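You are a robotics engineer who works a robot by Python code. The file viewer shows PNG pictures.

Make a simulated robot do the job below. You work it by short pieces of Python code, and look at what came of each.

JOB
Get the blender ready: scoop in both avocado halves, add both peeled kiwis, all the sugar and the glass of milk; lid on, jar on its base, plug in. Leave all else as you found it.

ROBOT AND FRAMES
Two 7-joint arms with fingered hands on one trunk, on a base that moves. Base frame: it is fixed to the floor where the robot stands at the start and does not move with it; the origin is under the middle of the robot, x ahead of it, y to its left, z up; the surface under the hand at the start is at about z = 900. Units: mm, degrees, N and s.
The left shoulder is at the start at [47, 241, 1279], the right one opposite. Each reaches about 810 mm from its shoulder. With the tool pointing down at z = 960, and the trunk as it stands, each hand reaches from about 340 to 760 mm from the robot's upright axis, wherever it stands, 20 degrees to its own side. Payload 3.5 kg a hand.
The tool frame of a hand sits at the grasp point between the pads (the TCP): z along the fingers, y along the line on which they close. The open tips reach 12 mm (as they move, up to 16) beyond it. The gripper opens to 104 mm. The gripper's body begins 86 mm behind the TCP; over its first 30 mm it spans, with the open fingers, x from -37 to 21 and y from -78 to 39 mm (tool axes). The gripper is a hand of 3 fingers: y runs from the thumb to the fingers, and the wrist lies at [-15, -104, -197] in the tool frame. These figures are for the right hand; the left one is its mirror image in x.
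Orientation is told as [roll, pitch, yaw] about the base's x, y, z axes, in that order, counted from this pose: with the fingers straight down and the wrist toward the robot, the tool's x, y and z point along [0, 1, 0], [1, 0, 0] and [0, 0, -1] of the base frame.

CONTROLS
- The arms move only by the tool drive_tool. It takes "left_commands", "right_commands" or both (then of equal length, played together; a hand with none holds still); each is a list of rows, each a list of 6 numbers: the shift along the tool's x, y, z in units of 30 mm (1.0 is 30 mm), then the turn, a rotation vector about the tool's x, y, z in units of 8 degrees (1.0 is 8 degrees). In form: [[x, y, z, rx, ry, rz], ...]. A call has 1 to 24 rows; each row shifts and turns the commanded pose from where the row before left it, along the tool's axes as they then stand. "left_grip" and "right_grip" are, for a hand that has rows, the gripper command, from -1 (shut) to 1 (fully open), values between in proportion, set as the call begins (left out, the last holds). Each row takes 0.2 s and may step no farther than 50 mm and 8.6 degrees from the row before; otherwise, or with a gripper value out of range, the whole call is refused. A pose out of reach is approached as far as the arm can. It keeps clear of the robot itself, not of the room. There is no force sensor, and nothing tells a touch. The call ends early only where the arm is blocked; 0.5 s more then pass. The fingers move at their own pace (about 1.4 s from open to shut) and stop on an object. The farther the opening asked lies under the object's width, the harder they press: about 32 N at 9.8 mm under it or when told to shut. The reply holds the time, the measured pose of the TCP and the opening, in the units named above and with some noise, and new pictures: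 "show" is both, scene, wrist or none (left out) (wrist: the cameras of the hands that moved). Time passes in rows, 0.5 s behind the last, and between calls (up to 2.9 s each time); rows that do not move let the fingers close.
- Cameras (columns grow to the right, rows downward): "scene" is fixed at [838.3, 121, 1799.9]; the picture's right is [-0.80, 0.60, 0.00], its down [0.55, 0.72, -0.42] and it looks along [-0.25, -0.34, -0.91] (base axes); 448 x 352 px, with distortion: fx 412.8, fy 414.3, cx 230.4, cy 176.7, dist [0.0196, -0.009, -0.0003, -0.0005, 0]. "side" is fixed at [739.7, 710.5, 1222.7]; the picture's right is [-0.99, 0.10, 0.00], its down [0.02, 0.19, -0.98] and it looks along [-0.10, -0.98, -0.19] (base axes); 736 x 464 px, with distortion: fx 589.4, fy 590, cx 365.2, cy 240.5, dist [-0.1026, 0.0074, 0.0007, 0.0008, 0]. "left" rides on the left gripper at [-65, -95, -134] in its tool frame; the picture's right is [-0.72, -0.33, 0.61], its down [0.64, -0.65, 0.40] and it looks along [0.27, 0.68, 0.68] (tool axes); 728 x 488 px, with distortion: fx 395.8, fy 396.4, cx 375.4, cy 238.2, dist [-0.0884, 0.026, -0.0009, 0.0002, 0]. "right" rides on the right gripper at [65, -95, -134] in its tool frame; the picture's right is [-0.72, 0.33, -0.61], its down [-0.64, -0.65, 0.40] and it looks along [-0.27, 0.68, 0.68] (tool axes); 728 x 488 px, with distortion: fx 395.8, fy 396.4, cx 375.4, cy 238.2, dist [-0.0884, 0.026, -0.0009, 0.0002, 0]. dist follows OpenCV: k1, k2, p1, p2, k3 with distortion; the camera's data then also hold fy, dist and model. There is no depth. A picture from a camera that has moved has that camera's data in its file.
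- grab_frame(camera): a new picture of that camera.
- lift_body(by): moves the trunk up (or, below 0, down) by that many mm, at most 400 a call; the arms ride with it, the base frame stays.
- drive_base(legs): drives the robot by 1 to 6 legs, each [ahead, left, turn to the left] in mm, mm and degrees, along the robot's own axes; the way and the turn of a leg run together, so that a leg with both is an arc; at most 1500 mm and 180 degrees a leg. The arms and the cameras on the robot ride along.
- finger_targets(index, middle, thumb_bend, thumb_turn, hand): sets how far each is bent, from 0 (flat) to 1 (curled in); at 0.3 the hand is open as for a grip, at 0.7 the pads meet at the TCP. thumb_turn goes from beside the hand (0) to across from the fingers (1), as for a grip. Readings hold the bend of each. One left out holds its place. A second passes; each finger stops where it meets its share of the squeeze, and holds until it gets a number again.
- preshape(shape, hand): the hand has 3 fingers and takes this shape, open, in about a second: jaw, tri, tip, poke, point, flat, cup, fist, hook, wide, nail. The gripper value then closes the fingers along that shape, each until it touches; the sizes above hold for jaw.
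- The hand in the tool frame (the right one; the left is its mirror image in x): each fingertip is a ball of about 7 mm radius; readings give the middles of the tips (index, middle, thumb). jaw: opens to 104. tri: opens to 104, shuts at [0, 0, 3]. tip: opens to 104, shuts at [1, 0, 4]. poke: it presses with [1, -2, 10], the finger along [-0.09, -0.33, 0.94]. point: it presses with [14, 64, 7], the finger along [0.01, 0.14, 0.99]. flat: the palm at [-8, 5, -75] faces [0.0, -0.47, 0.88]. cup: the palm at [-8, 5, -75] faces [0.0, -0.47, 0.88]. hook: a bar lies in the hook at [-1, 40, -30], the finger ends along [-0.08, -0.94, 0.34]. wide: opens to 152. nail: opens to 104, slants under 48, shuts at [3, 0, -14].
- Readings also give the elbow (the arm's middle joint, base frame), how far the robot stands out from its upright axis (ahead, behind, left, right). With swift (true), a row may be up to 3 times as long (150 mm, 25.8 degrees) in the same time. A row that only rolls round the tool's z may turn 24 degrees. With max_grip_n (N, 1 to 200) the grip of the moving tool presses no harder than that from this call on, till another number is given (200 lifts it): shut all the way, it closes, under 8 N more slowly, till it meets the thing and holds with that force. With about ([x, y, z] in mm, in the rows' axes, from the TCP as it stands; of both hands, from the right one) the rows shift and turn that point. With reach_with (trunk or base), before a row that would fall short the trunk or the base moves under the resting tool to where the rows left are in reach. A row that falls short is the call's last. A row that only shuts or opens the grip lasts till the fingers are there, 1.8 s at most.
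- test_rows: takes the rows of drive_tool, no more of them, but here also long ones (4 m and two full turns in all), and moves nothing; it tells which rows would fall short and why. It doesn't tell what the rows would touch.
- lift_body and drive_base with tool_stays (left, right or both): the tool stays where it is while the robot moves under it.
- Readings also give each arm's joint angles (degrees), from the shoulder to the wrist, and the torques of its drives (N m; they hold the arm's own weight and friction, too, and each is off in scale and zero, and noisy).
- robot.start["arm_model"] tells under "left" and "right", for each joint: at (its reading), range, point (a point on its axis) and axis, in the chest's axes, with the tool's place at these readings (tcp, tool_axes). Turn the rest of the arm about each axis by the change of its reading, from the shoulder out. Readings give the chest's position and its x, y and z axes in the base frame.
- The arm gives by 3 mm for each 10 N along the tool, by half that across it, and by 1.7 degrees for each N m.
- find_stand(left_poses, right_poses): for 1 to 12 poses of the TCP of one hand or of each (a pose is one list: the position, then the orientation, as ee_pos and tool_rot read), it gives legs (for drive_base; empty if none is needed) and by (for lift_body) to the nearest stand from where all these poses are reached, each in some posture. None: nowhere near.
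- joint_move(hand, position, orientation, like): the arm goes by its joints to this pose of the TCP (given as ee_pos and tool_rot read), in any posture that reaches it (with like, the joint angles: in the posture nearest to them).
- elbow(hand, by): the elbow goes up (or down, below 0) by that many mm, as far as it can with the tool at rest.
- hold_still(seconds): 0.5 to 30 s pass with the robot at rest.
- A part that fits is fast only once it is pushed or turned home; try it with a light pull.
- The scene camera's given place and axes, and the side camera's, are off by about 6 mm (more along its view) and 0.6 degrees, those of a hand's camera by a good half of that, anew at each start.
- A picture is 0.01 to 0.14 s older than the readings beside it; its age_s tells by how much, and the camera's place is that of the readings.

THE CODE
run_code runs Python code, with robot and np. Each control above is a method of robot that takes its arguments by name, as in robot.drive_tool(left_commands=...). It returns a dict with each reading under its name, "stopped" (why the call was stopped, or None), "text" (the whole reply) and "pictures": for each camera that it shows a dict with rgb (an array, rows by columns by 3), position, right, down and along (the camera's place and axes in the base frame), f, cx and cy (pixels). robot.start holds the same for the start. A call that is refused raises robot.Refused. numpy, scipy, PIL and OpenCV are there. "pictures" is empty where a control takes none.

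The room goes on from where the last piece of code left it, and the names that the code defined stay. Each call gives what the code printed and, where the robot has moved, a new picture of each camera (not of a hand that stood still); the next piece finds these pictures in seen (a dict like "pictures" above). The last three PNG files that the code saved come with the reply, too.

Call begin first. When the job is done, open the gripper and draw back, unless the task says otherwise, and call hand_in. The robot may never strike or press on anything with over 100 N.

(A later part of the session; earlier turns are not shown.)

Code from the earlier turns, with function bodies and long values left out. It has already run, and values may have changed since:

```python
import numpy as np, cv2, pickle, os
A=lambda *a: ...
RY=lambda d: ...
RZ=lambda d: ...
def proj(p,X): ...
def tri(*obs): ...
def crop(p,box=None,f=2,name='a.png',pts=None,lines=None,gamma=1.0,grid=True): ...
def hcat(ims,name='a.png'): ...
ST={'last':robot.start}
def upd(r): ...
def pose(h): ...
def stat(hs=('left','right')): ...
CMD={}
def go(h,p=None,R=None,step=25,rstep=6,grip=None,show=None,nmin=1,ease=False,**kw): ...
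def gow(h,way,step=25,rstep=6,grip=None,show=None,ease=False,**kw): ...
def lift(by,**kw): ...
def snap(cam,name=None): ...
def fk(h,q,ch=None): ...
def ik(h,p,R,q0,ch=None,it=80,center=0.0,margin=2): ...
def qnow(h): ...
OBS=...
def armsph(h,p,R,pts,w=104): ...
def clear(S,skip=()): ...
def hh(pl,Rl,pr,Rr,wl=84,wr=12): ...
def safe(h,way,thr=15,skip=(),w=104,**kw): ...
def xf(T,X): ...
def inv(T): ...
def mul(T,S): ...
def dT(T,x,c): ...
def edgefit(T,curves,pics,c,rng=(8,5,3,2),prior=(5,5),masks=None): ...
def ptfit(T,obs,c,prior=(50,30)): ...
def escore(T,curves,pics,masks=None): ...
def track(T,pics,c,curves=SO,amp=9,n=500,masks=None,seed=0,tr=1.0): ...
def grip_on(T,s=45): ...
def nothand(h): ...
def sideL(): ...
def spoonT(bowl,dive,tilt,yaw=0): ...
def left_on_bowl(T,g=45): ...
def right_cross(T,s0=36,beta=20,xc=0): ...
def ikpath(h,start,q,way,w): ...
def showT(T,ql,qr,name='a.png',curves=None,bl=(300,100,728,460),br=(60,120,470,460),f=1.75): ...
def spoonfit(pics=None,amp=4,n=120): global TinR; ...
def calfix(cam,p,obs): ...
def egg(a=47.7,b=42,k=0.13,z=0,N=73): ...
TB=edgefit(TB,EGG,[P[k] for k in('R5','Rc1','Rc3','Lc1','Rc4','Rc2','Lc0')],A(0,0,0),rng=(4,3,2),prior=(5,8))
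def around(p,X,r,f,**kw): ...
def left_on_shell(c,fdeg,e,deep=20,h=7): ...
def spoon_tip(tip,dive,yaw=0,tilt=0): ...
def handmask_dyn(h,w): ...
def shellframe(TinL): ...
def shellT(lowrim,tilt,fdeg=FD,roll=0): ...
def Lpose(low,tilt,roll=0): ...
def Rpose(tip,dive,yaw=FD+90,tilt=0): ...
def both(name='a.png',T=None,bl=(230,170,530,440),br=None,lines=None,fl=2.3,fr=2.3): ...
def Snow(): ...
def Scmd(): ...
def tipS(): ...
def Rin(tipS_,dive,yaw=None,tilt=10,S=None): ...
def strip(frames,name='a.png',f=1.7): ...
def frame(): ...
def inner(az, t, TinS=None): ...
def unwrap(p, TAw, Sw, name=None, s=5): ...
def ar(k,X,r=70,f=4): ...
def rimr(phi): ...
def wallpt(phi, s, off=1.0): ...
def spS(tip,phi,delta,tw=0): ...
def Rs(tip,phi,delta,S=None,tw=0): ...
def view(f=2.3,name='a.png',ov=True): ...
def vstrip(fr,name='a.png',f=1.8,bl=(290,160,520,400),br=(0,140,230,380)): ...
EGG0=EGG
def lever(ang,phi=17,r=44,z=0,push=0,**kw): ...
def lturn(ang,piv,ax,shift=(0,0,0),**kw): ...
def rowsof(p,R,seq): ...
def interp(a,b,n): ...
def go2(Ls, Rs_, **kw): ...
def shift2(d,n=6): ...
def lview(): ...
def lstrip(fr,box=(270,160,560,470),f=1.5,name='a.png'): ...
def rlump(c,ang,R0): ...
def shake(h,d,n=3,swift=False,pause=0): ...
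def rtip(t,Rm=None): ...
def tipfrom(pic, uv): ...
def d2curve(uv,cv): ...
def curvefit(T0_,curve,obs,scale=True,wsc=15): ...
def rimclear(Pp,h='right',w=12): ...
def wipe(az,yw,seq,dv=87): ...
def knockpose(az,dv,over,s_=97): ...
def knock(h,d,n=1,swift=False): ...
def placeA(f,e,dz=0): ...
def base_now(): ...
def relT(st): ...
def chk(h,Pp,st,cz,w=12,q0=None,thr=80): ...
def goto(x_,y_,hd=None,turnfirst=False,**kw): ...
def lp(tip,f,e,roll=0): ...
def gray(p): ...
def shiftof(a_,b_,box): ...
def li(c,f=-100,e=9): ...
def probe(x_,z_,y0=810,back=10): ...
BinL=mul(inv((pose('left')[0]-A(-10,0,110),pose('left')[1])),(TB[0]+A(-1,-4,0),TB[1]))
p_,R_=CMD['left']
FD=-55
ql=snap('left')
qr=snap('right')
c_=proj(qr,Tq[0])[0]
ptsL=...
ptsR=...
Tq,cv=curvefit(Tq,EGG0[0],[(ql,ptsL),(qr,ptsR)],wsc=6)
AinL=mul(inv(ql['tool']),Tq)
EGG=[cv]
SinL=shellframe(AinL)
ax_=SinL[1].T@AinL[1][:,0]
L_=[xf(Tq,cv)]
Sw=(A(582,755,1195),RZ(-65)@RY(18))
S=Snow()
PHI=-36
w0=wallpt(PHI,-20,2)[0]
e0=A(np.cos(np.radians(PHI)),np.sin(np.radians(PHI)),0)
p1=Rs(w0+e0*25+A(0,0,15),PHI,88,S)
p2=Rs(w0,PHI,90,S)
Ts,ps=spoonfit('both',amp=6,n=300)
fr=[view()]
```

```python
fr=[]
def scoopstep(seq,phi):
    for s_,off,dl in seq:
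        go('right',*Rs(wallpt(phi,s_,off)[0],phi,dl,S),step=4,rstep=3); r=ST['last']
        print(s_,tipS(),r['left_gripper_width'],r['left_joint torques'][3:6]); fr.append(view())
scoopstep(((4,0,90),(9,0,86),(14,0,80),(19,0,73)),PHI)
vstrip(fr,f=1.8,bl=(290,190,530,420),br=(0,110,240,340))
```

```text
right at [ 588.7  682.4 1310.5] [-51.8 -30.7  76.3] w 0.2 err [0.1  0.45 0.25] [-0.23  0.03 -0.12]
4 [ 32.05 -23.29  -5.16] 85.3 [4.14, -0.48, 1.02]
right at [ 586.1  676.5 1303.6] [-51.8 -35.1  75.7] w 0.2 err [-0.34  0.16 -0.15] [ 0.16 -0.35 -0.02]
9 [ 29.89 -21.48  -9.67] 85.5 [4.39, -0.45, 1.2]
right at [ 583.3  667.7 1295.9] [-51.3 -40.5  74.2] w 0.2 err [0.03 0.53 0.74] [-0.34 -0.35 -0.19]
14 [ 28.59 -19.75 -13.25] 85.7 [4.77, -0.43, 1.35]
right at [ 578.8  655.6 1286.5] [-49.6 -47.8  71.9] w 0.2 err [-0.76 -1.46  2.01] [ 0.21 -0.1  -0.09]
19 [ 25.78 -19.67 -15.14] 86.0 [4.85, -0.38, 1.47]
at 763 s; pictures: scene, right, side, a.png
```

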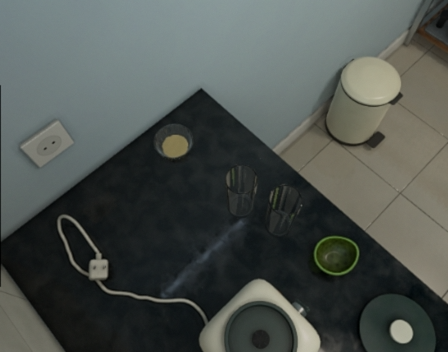

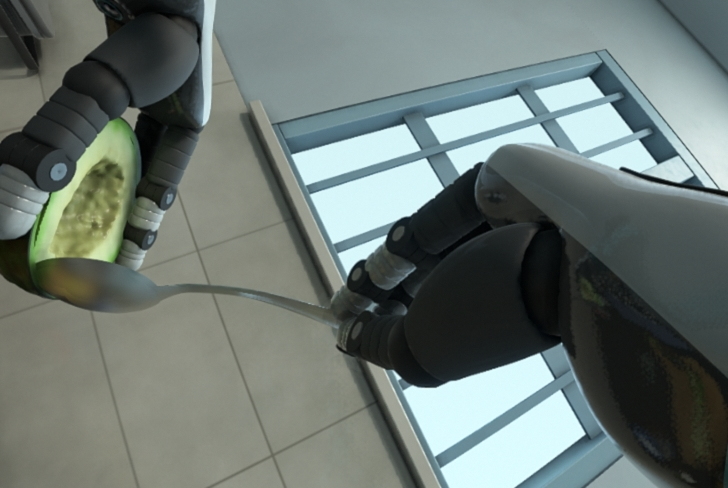

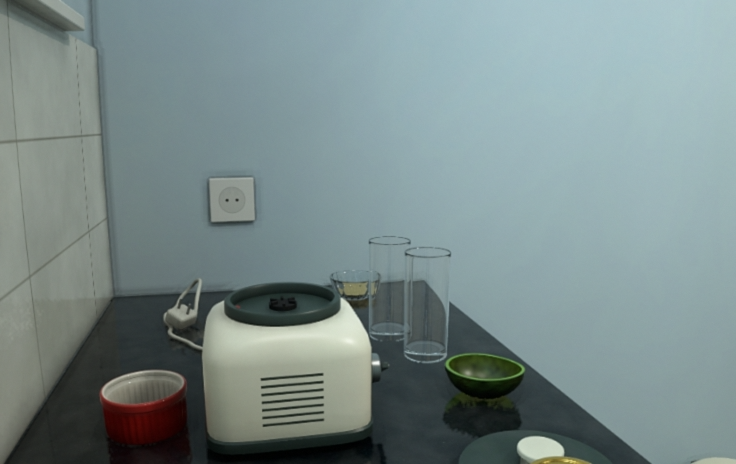

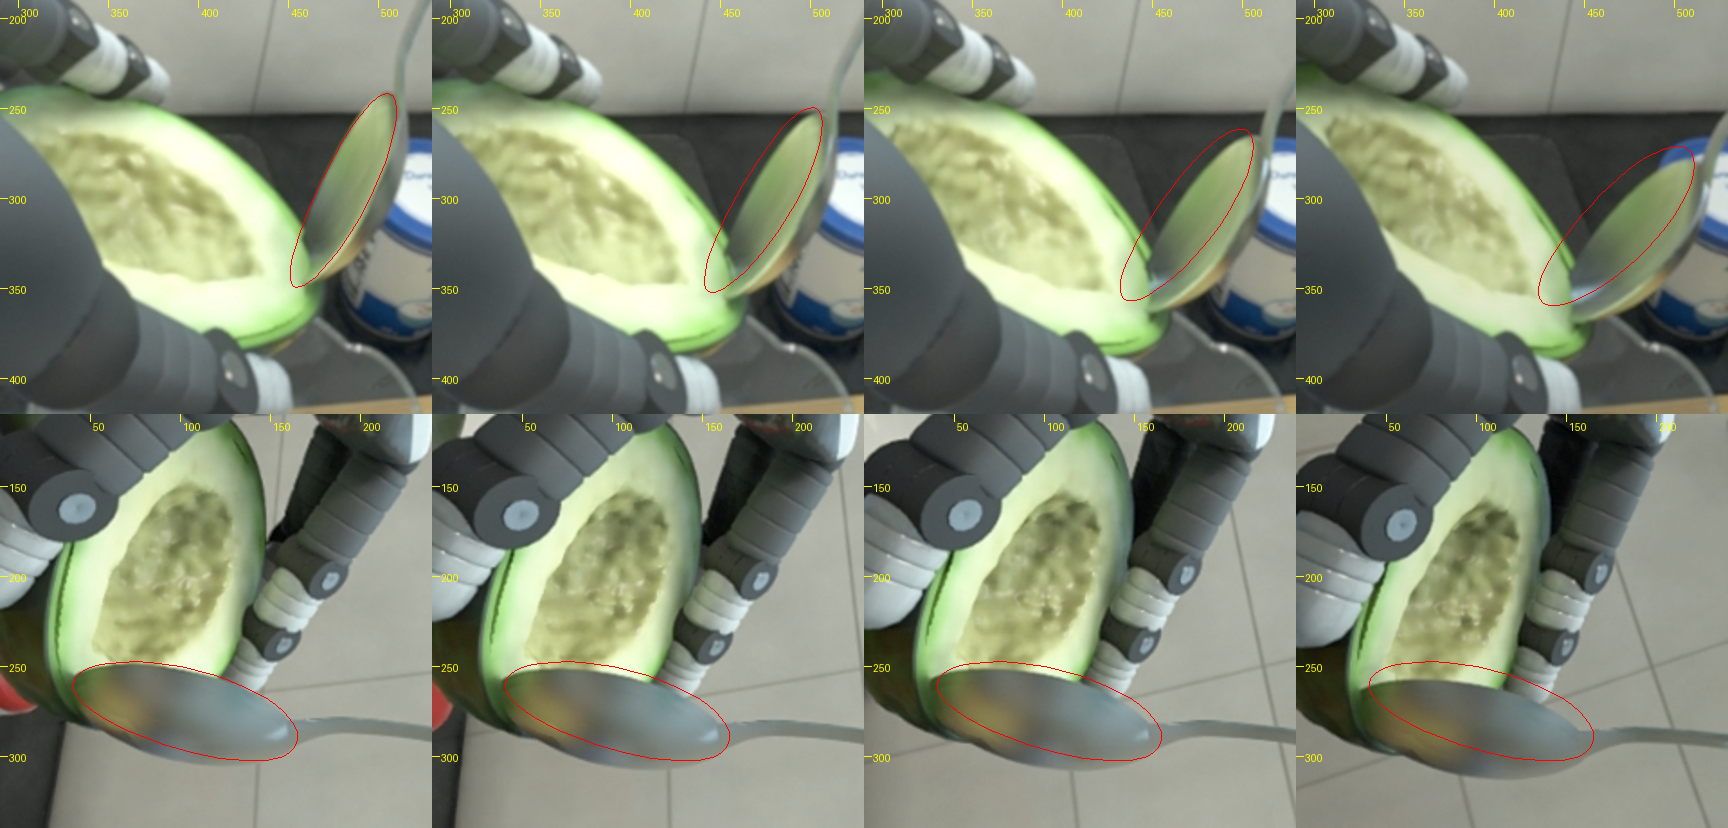

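```python
gow('right',[Rs(wallpt(PHI,5,0)[0],PHI,80,S),Rs(wallpt(PHI,-20,-4)[0],PHI,95,S),Rs(wallpt(PHI,-25,-25)[0],PHI,110,S)],step=8,rstep=4); print(hh(*pose('left'),*pose('right')))
ql=snap('left'); qr=snap('right'); Tq=mul(ql['tool'],AinL); c_=proj(qr,Tq[0])[0]; L_=[xf(Tq,EGG[0])]; print(c_)
hcat([crop(ql,(260,190,490,420),3.5,None,gamma=1.1,lines=L_),crop(qr,(0,int(c_[1])-115,230,int(c_[1])+115),3.5,None,gamma=1.1,lines=L_)],'a.png')
```

```text
right at [ 594.1  698.  1329.3] [-52.5 -11.2  80.2] w 0.2 err [-0.65  0.16  0.53] [-0.07 -0.05 -0.04]
(57, 'hand12', 'hand4')
[132.53 172.79]
at 766 s; pictures: scene, right, side, a.png
```

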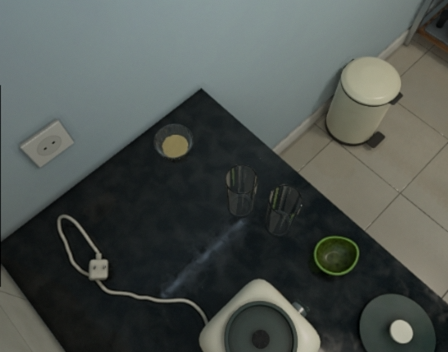

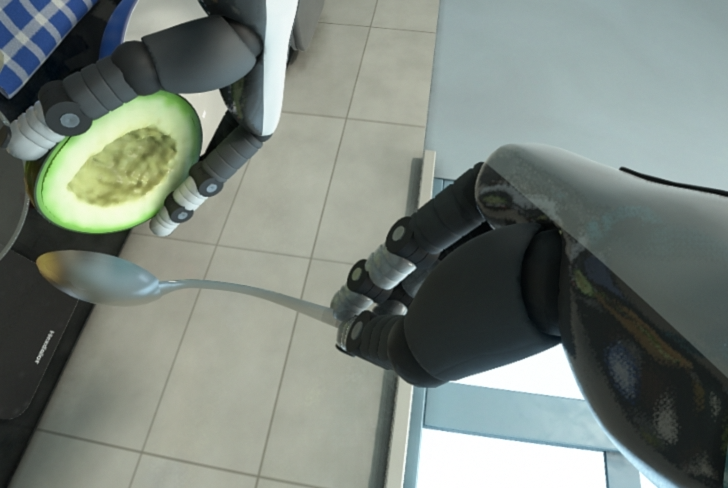

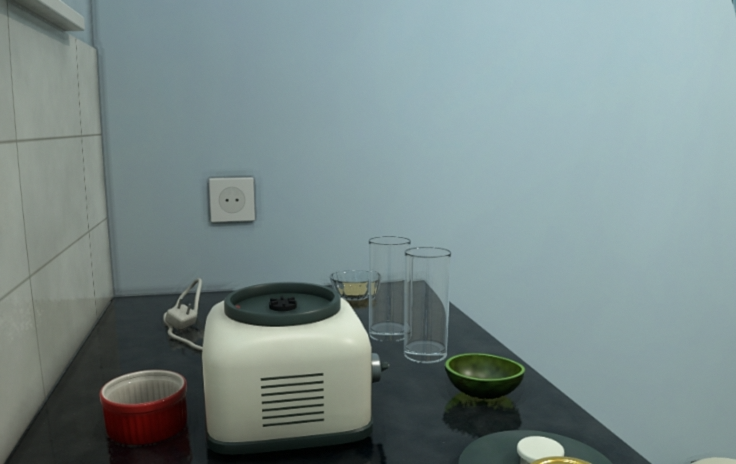

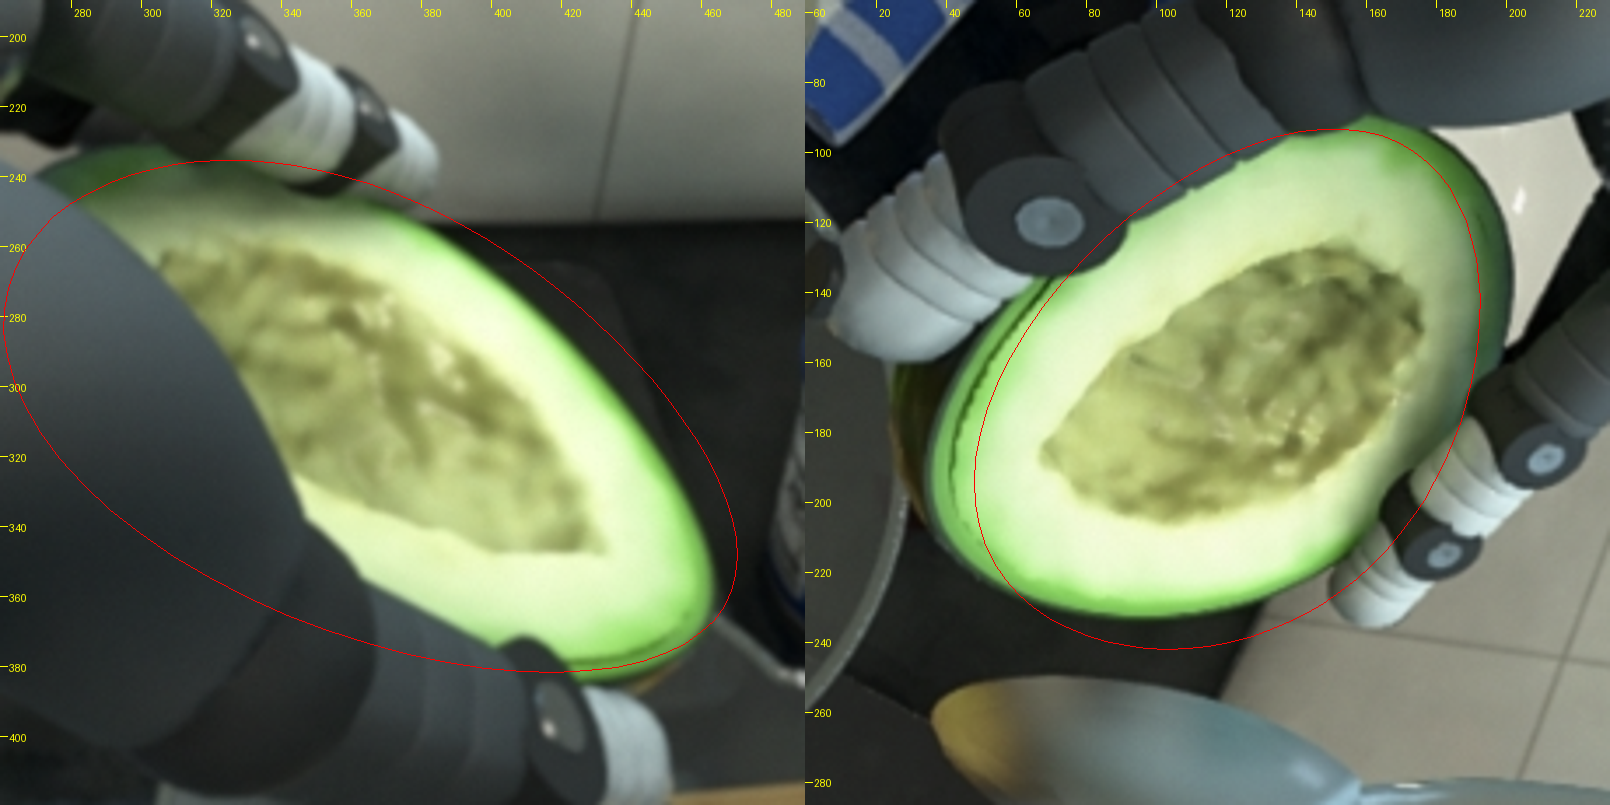

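```python
ptsL=[(272,239),(290,232),(305,231),(372,248),(395,263),(418,285),(440,312),(456,339),(463,360),(458,374),(445,382),(430,384)]
ptsR=[(64,135),(48,153),(37,175),(35,195),(42,212),(58,224),(85,231),(115,231),(140,223),(188,168),(199,150),(202,130),(195,108),(180,95),(162,89)]
Tq,cv=curvefit(Tq,EGG0[0],[(ql,ptsL),(qr,ptsR)],wsc=6)
AinL=mul(inv(ql['tool']),Tq); EGG=[cv]; SinL=shellframe(AinL); S=mul(ql['tool'],SinL); print(AinL,SinL)
PHI=-48; print(rimr(PHI))
e0=A(np.cos(np.radians(PHI)),np.sin(np.radians(PHI)),0); RO=rimr(PHI)+3.5
def at(dr,z_,dl,phi=None): return Rs(e0*(RO+dr)+A(0,0,z_),PHI,dl,S)
print(hh(*pose('left'),*at(-8,10,106)),hh(*pose('left'),*at(-3,-10,106)))
safe('right',[at(0,20,106),at(-8,10,106)],thr=20,w=12,step=10,rstep=4)
Ts,ps=spoonfit('both',amp=6,n=300); print(xf(mul(inv(S),Ts),A(168,0,7.7)),e0*(RO-8))
go('right',*at(-8,8,106),step=5); fr=[view()]
for dr,z_ in ((-8,0),(-6,-3),(0,-4)):
    go('right',*at(dr,z_,106),step=3); t_=tipS(); print(round(t_@e0-RO,1),round(t_[2],1),ST['last']['left_joint torques'][3:6]); fr.append(view())
vstrip(fr,f=3.6,bl=(400,290,520,410),br=(0,190,120,310))
```

```text
rms 1.89 scale [1.   0.94]
(array([ -1.55,   0.37, -13.81]), array([[-0.28, -0.2 , -0.94],
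       [-0.6 ,  0.8 ,  0.01],
       [ 0.75,  0.56, -0.35]])) (array([ -1.55,   0.37, -13.81]), array([[-0.35,  0.01, -0.94],
       [ 0.  ,  1.  ,  0.01],
       [ 0.94, -0.  , -0.35]]))
42.83716674518882
(44, 'hand12', 'hand4') (29, 'hand12', 'hand4')
right at [ 586.8  704.1 1324.4] [-49.2 -19.4  63.2] w 0.2 err [ 0.3   0.75 -1.08] [-0.01 -0.27 -0.21]
tip in tool [117.09 -32.09  61.11] normal [0.2  0.97 0.13] grip at [33.64  0.22  6.52] score 6.2
[[ 19.32 -23.36   6.75]] [ 25.65 -28.49   0.  ]
right at [ 584.8  704.5 1323.8] [-50.1 -16.5  63.1] w 0.2 err [-0.98  0.8  -0.48] [-0.3  -0.19 -0.09]
right at [ 587.   707.6 1317.1] [-50.1 -16.5  63. ] w 0.2 err [1.76 0.81 0.18] [-0.3  -0.19 -0.19]
-8.5 1.3 [3.88, -0.45, 0.96]
right at [ 584.2  705.7 1314.3] [-50.1 -16.5  63. ] w 0.2 err [ 0.07 -0.59  0.77] [-0.3  -0.19 -0.19]
-4.8 -0.5 [3.94, -0.58, 1.13]
right at [ 581.2  701.5 1311.5] [-50.1 -16.6  63. ] w 0.2 err [-0.13 -0.18  0.79] [-0.21 -0.23 -0.19]
0.5 -1.5 [4.54, -0.57, 1.24]
at 771 s; pictures: scene, right, side, a.png
```

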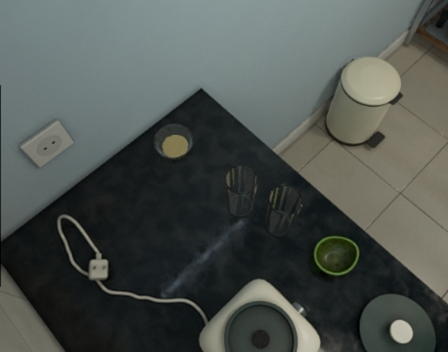

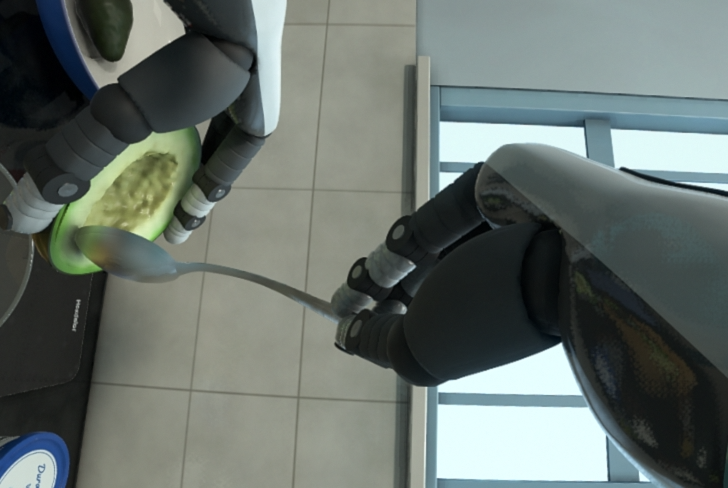

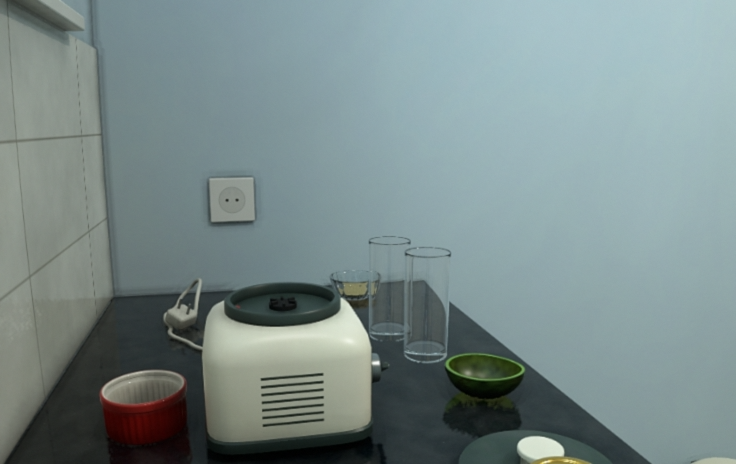

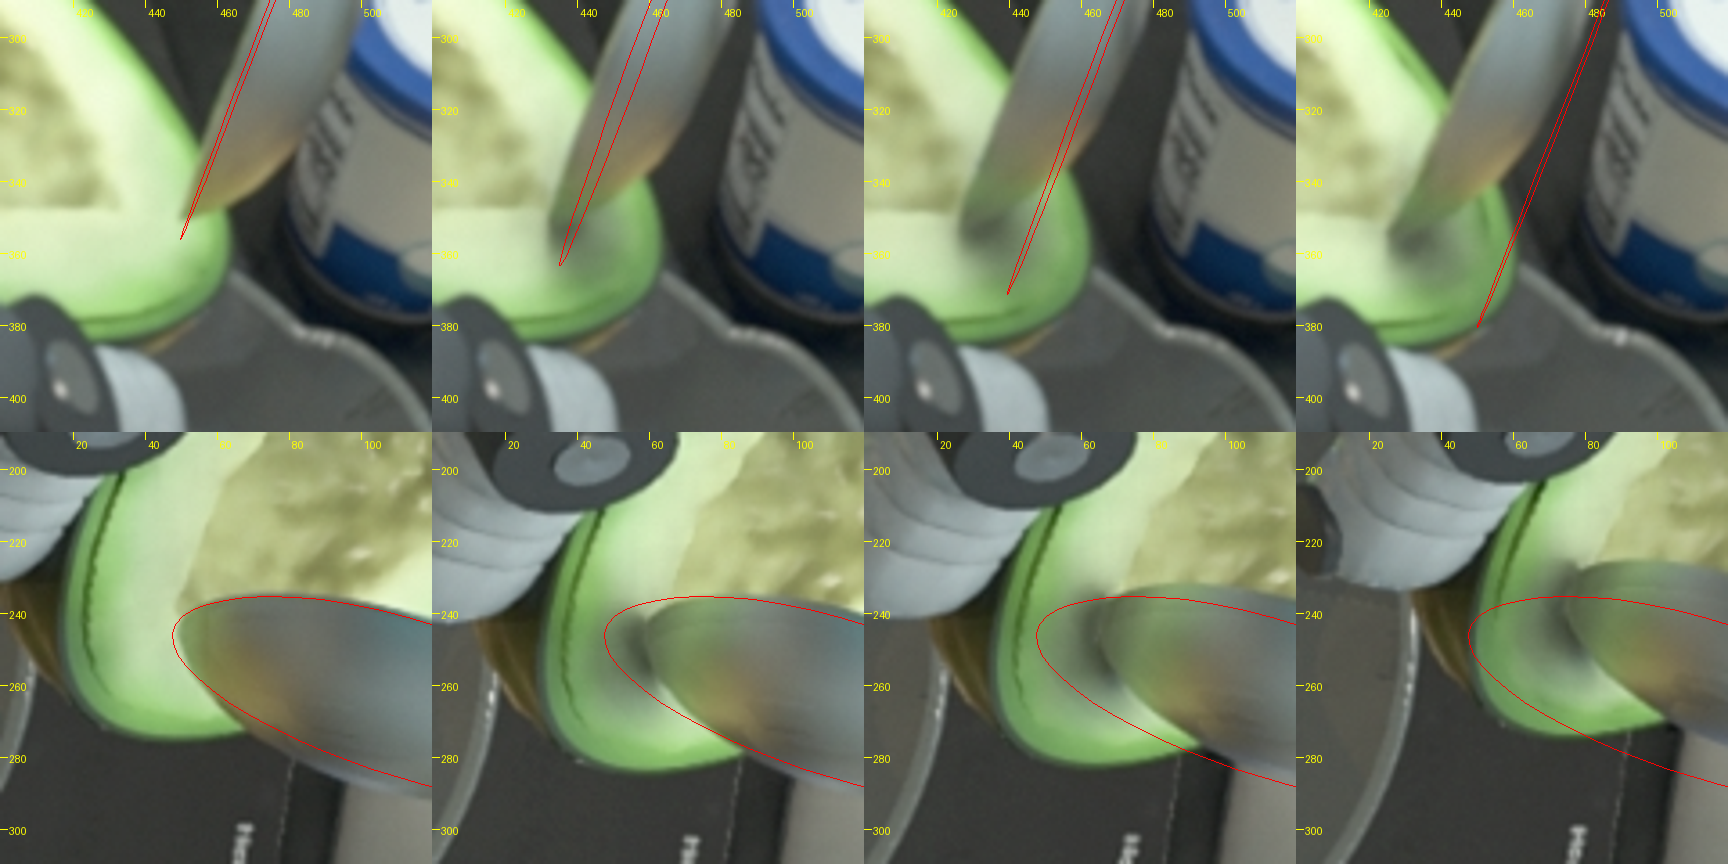

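```python
gow('right',[at(-6,1,106),at(-5,8,106)],step=4); upd(robot.hold_still(seconds=1))
Ts,ps=spoonfit('both',amp=6,n=300); t_=xf(mul(inv(S),Ts),A(168,0,7.7))[0]; print(round(t_@e0-RO,1),round(t_[2],1))
go('right',*at(-2.5,5,106),step=4)
def zoom(name='a.png',f=7):
    ql=snap('left'); qr=snap('right'); hcat([crop(ql,(400,300,510,410),f,None,gamma=1.1),crop(qr,(0,195,110,305),f,None,gamma=1.1)],name); return ql,qr
ql,qr=zoom(); t_=tipS(); print(round(t_@e0-RO,1),round(t_[2],1))
```

```text
right at [ 584.5  701.8 1323.1] [-50.1 -16.5  63. ] w 0.2 err [ 0.09  0.59 -0.23] [-0.3  -0.19 -0.19]
tip in tool [116.17 -28.61  65.42] normal [0.18 0.98 0.12] grip at [33.27  1.38  6.18] score 6.5
-9.3 6.2
right at [ 580.7  700.3 1320.2] [-48.5 -15.4  63.4] w 0.2 err [-1.32 -0.09 -0.22] [ 0.11 -0.02  0.01]
-1.3 5.8
at 774 s; pictures: scene, right, side, a.png
```

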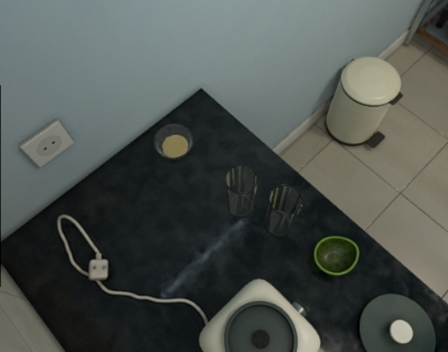

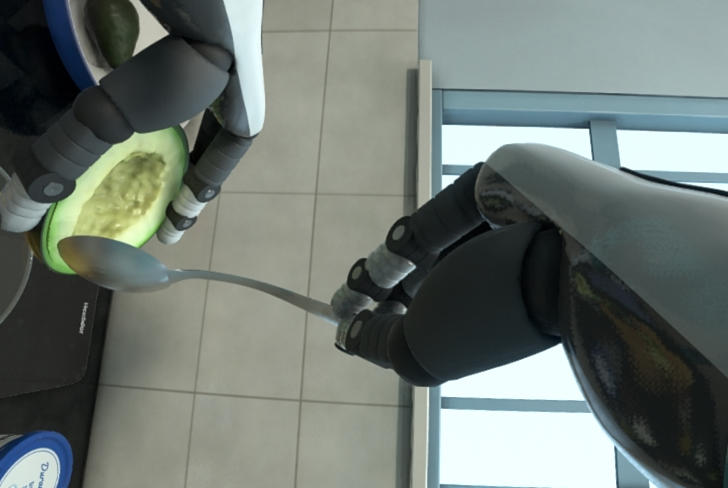

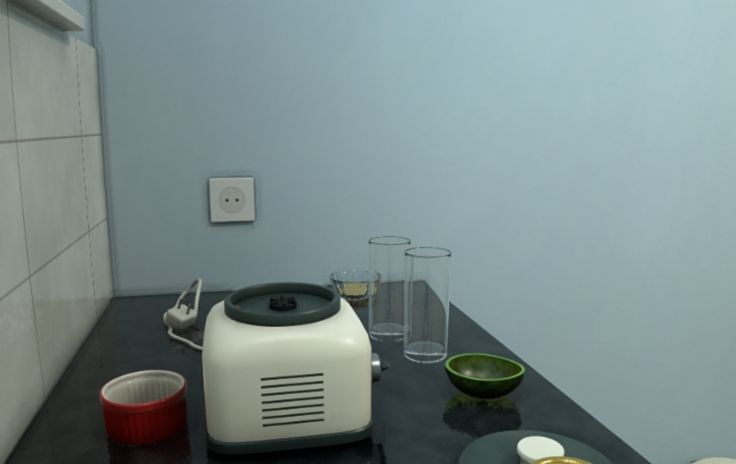

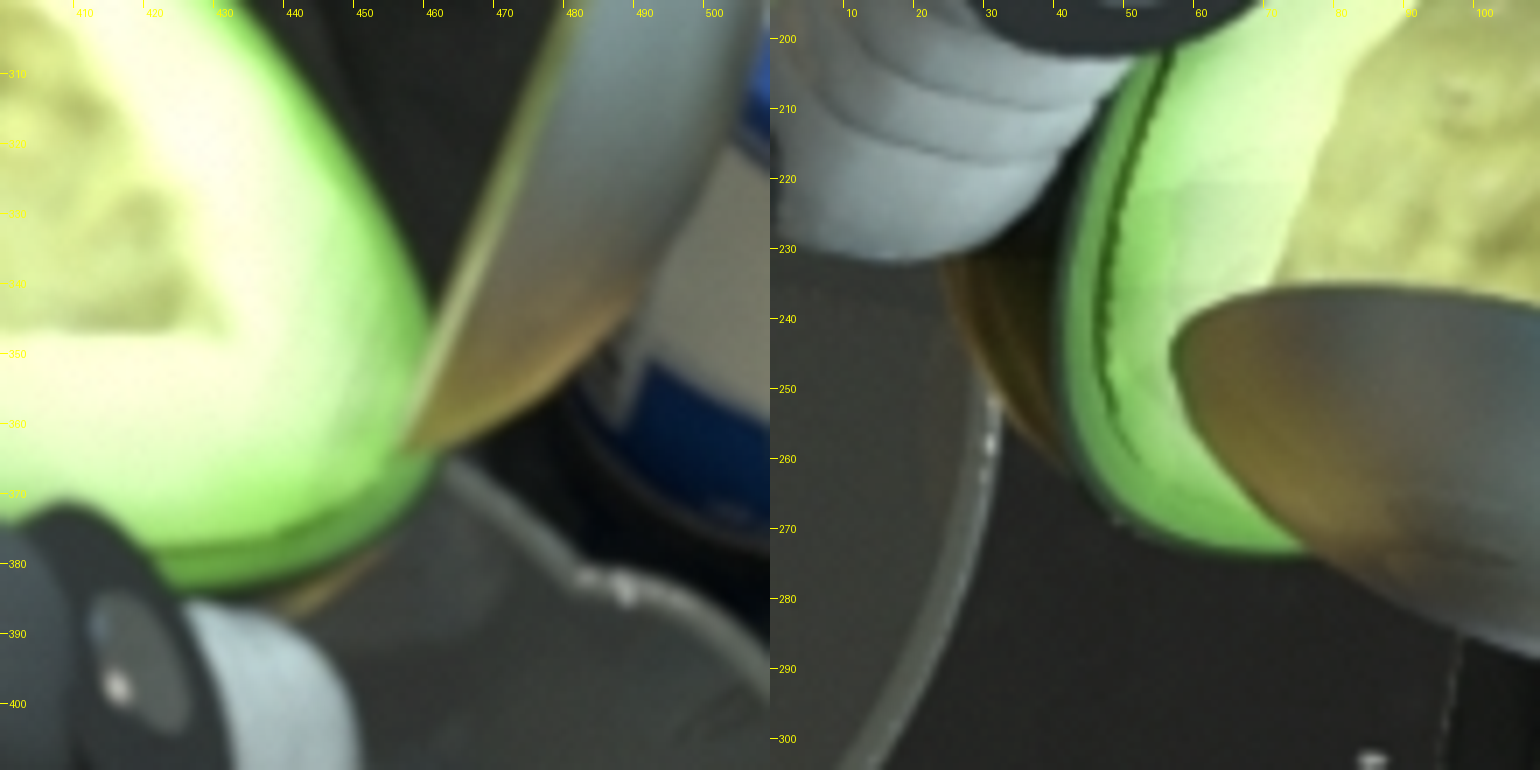

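```python
import inspect
stat(); print(S, PHI, e0, RO)
print('tipS',tipS())
ql,qr=both('a.png')
zoom('b.png')
```

```text
left [584.3, 749.8, 1184.9] [-47.1, -5.0, 20.2] w 85.5 q [45.4, 18.6, -44.1, 109.9, 21.2, -69.2, 84.5] elb [257.6, 1034.6, 1161.7]
right [580.7, 700.3, 1320.2] [-48.5, -15.4, 63.4] w 0.2 q [77.5, 24.4, -59.9, 119.6, 24.6, -86.9, 9.1] elb [405.8, 388.6, 1304.3]
t 773.6 base [51.8, 686.6, 7.5] chest [65.3, 691.0, 1361.1]
(array([ 579.74,  757.37, 1196.39]), array([[ 0.35,  0.93,  0.07],
       [-0.85,  0.35, -0.39],
       [-0.38,  0.08,  0.92]])) -48 [ 0.67 -0.74  0.  ] 46.33716674518882
tipS [ 28.83 -34.7    5.77]
at 774 s; pictures: a.png, b.png
```

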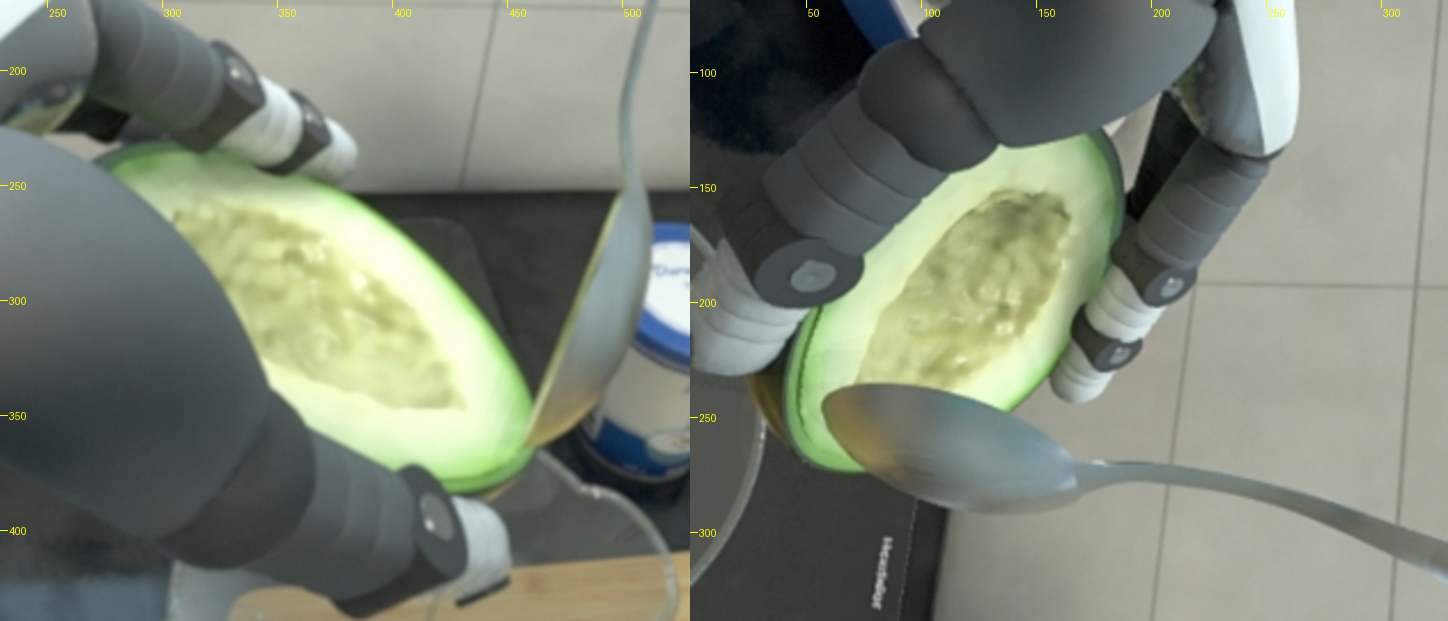

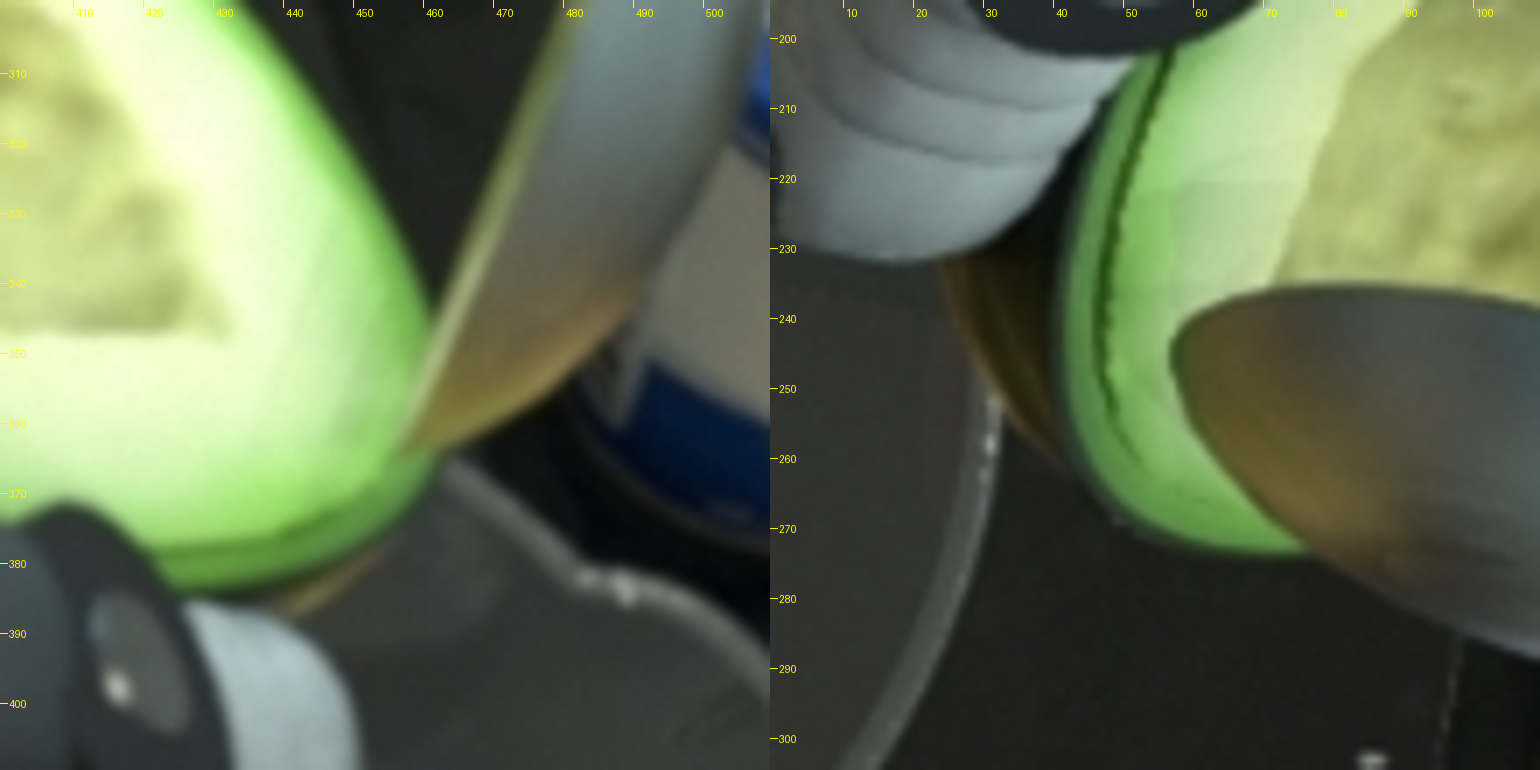

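```python
ql=snap('left'); qr=snap('right')
Sn=Snow()
tp=tri((ql,(456,364)),(qr,(57,245)))
print(tp)
tp=tp[0] if isinstance(tp,tuple) else tp
print('tip in S',xf(inv(Sn),A(tp))[0])
ims=[]
for z_ in (2.5,0,-2.5):
    go('right',*at(-2.5,z_,106),step=3); r=ST['last']
    ql=snap('left'); qr=snap('right')
    print(z_,tipS(),r['right_joint torques'],r['left_joint torques'],r['left_gripper_width'])
    ims.append(hcat([crop(ql,(420,330,490,400),5,None,gamma=1.1),crop(qr,(20,210,90,280),5,None,gamma=1.1)],'t.png'))
from PIL import Image
W=ims[0].width;H=ims[0].height
im=Image.new('RGB',(W,H*3))
for i,m in enumerate(ims): im.paste(m,(0,i*H))
im.save('a.png')
```

```text
(array([ 555.44,  722.6 , 1191.5 ]), [0.5, 0.5])
tip in S [ 22.91 -36.28   8.42]
right at [ 582.9  702.7 1318.6] [-48.4 -15.6  63.4] w 0.2 err [1.05 1.34 0.48] [ 0.33 -0.03  0.04]
2.5 [ 27.8  -31.79   3.42] [12.26, 0.22, 4.64, 1.15, -0.88, 0.57, 0.09] [12.75, -0.43, 4.75, 4.18, -0.45, 0.97, -0.02] 85.5
right at [ 582.1  703.8 1316. ] [-48.5 -15.5  63.3] w 0.2 err [0.42 1.48 0.18] [ 0.2  -0.07 -0.09]
0 [ 27.83 -32.32   0.7 ] [12.1, 0.4, 5.03, 1.42, -0.8, 0.53, 0.1] [13.0, -1.07, 4.76, 4.18, -0.45, 0.92, -0.07] 85.5
right at [ 581.1  704.6 1313.2] [-48.5 -15.5  63.3] w 0.2 err [-0.41  1.31 -0.32] [ 0.2  -0.07 -0.09]
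-2.5 [ 27.86 -33.2   -2.25] [12.1, -0.23, 3.99, 1.41, -0.86, 0.47, 0.13] [12.83, -0.97, 4.81, 4.07, -0.49, 0.98, -0.04] 85.5
at 775 s; pictures: scene, right, side, t.png, a.png
```

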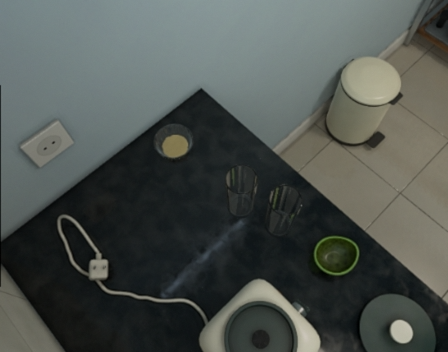

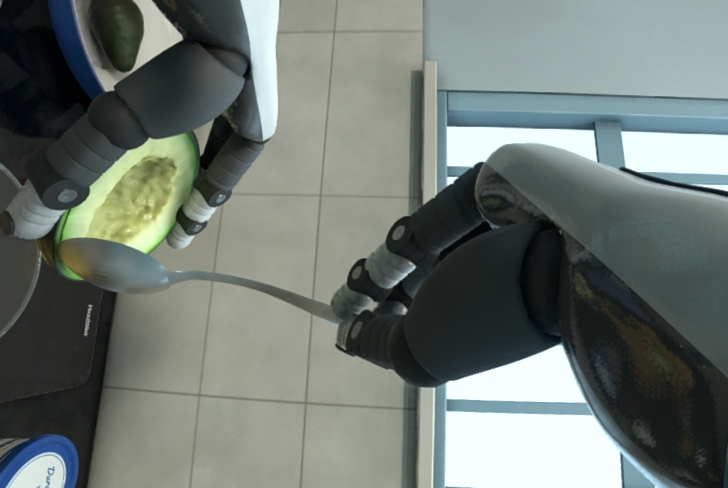

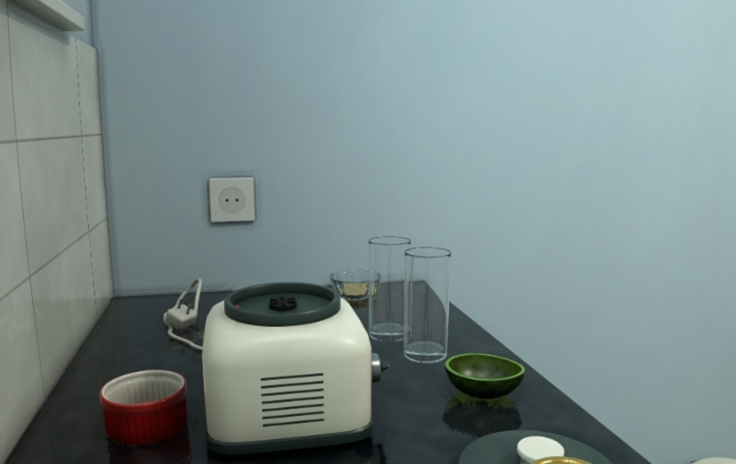

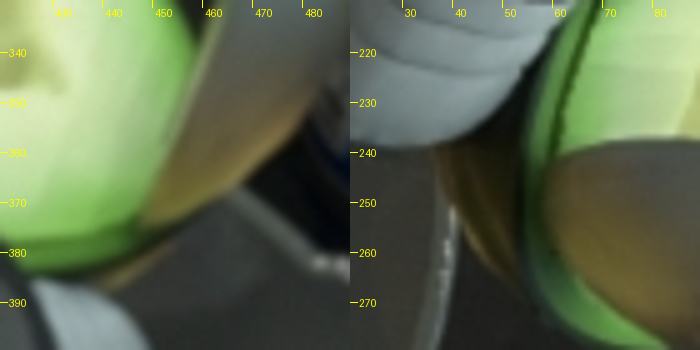

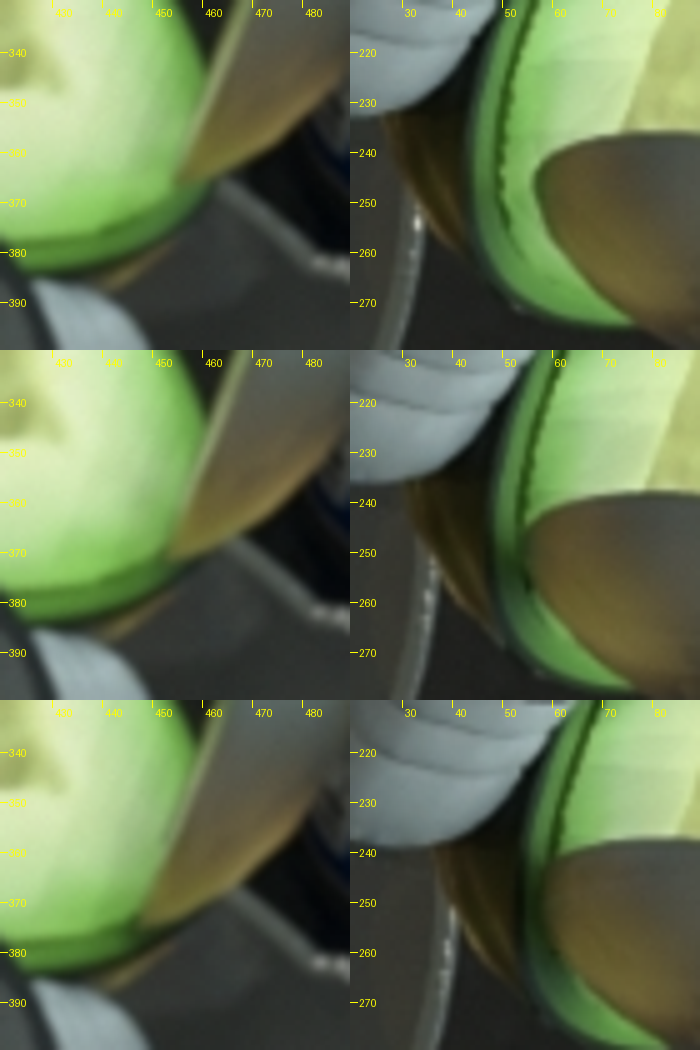

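```python
def vcat(ims,name='a.png'):
    W=max(m.width for m in ims); H=sum(m.height for m in ims)
    im=Image.new('RGB',(W,H)); y=0
    for m in ims: im.paste(m,(0,y)); y+=m.height
    im.save(name); return im
def zz():
    ql=snap('left'); qr=snap('right')
    return hcat([crop(ql,(380,330,490,400),5,None,gamma=1.1),crop(qr,(20,210,130,280),5,None,gamma=1.1)],'t.png')
ims=[]
for z_ in (-4.5,-6.5,-8.5):
    go('right',*at(-2.8,z_,106),step=3); r=ST['last']
    print(z_,tipS(),r['right_joint torques'],r['left_joint torques'],r['left_gripper_width'])
    ims.append(zz())
vcat(ims)
import os; os.remove('t.png')
```

```text
right at [ 581.9  704.5 1311.9] [-48.5 -15.5  63.3] w 0.2 err [0.38 0.19 0.12] [ 0.2  -0.07 -0.09]
-4.5 [ 28.56 -32.54  -3.18] [12.21, 0.31, 4.44, 1.33, -0.72, 0.5, 0.12] [12.78, -0.65, 5.18, 4.29, -0.51, 1.13, 0.04] 85.5
right at [ 580.9  704.4 1311. ] [-48.5 -15.5  63.3] w 0.2 err [-0.48 -0.68  1.06] [ 0.2  -0.07 -0.09]
-6.5 [ 28.56 -33.56  -3.86] [11.71, -0.94, 4.01, 1.11, -0.54, 0.34, 0.15] [13.33, -1.01, 5.26, 4.3, -0.52, 1.16, 0.05] 85.5
right at [ 580.6  707.2 1308.5] [-48.5 -15.5  63.3] w 0.2 err [-0.65  1.34  0.4 ] [ 0.2  -0.07 -0.09]
-8.5 [ 27.07 -33.09  -7.13] [11.01, 0.22, 3.87, 1.19, -0.4, 0.32, 0.14] [13.64, -0.79, 5.56, 4.54, -0.54, 1.31, 0.1] 85.9
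at 777 s; pictures: scene, right, side, a.png
```

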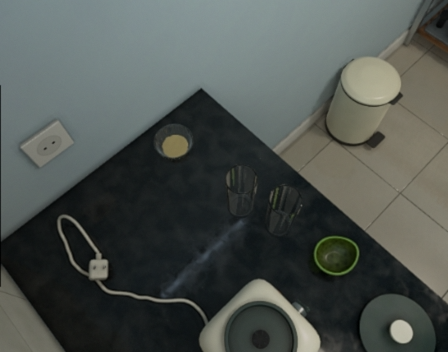

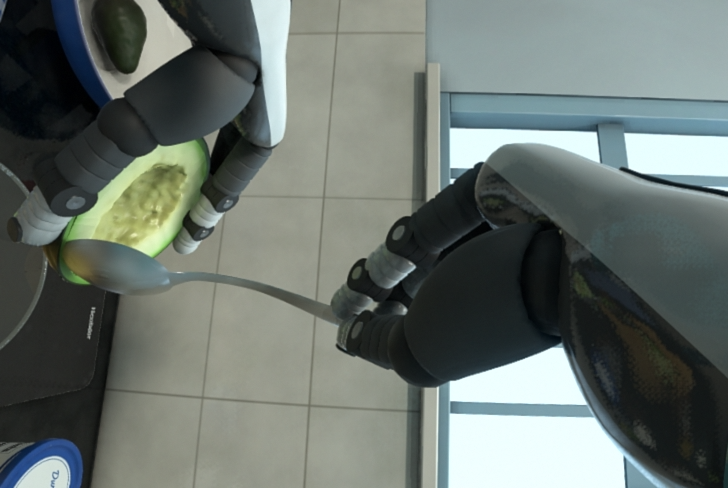

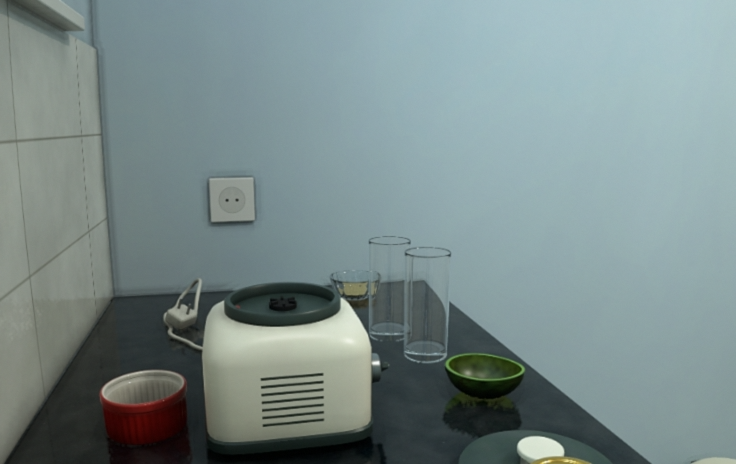

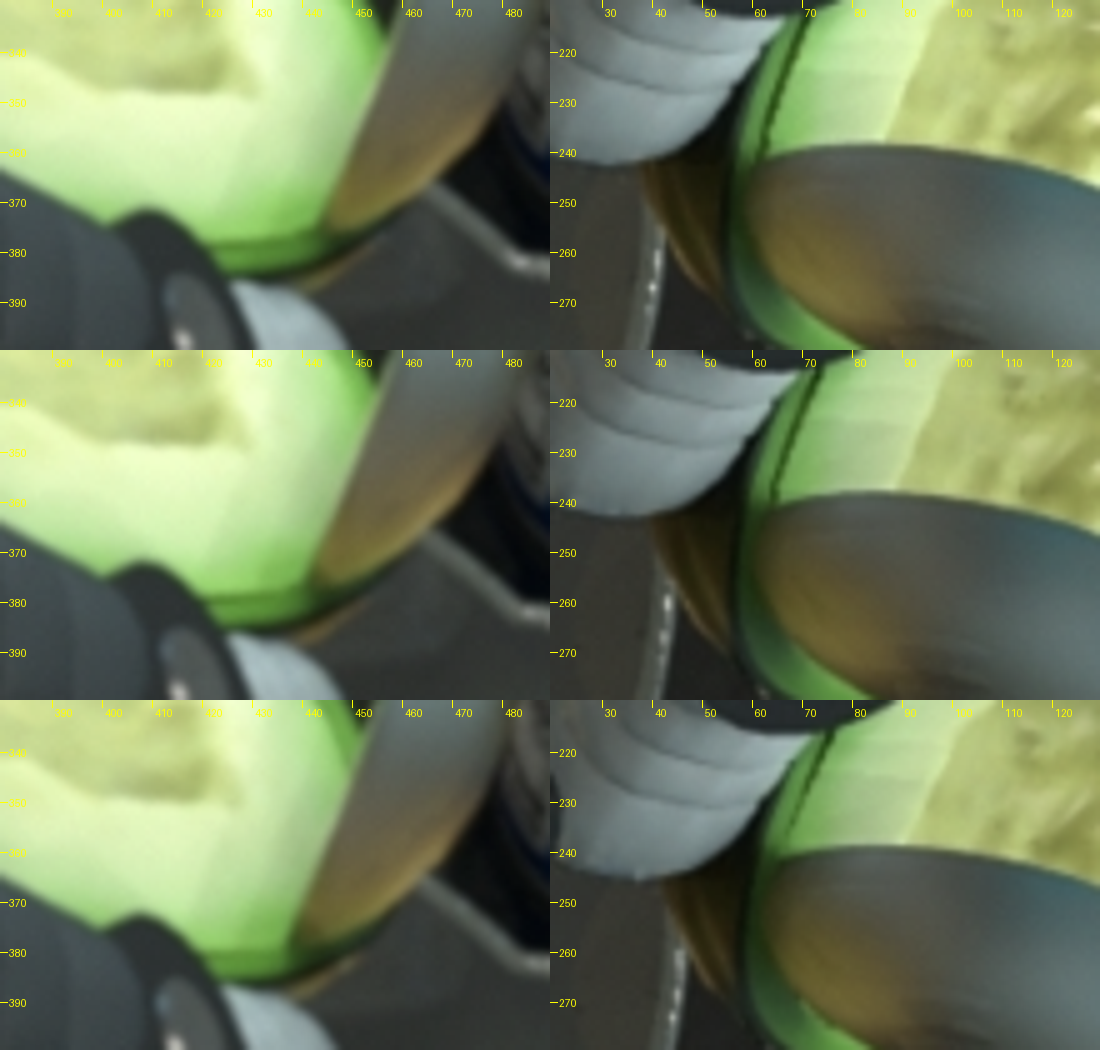

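```python
ims=[]
for dr,z_,dl in ((-3.5,-11,104),(-4.5,-13.5,101),(-5.5,-16,98)):
    go('right',*at(dr,z_,dl),step=3,rstep=2); r=ST['last']
    print(z_,tipS(),r['right_joint torques'],r['left_joint torques'],r['left_gripper_width'])
    ims.append(zz())
vcat(ims)
os.remove('t.png')
```

```text
right at [ 578.6  704.  1306.5] [-48.3 -17.1  62.8] w 0.2 err [-0.78  0.89  0.83] [-0.06  0.17 -0.07]
-11 [ 26.79 -31.99  -8.53] [10.97, 0.49, 3.72, 1.27, -0.25, 0.45, 0.13] [13.48, -0.8, 5.64, 4.52, -0.59, 1.4, 0.11] 86.0
right at [ 575.9  699.6 1304.9] [-48.6 -20.1  62.3] w 0.2 err [-0.69  1.07  2.04] [-0.19 -0.26  0.03]
-13.5 [ 26.12 -30.31  -9.81] [10.32, 0.14, 3.2, 1.25, -0.16, 0.33, 0.18] [13.94, -0.94, 5.67, 5.04, -0.58, 1.62, 0.2] 86.1
right at [ 573.9  694.2 1300. ] [-48.1 -23.   61.6] w 0.2 err [0.16 0.17 0.31] [-0.08 -0.03  0.2 ]
-16 [ 26.93 -29.84 -13.54] [9.59, 0.6, 2.95, 1.27, -0.1, 0.37, 0.22] [14.53, -1.59, 5.86, 5.21, -0.51, 1.58, 0.22] 86.1
at 782 s; pictures: scene, right, side, a.png
```

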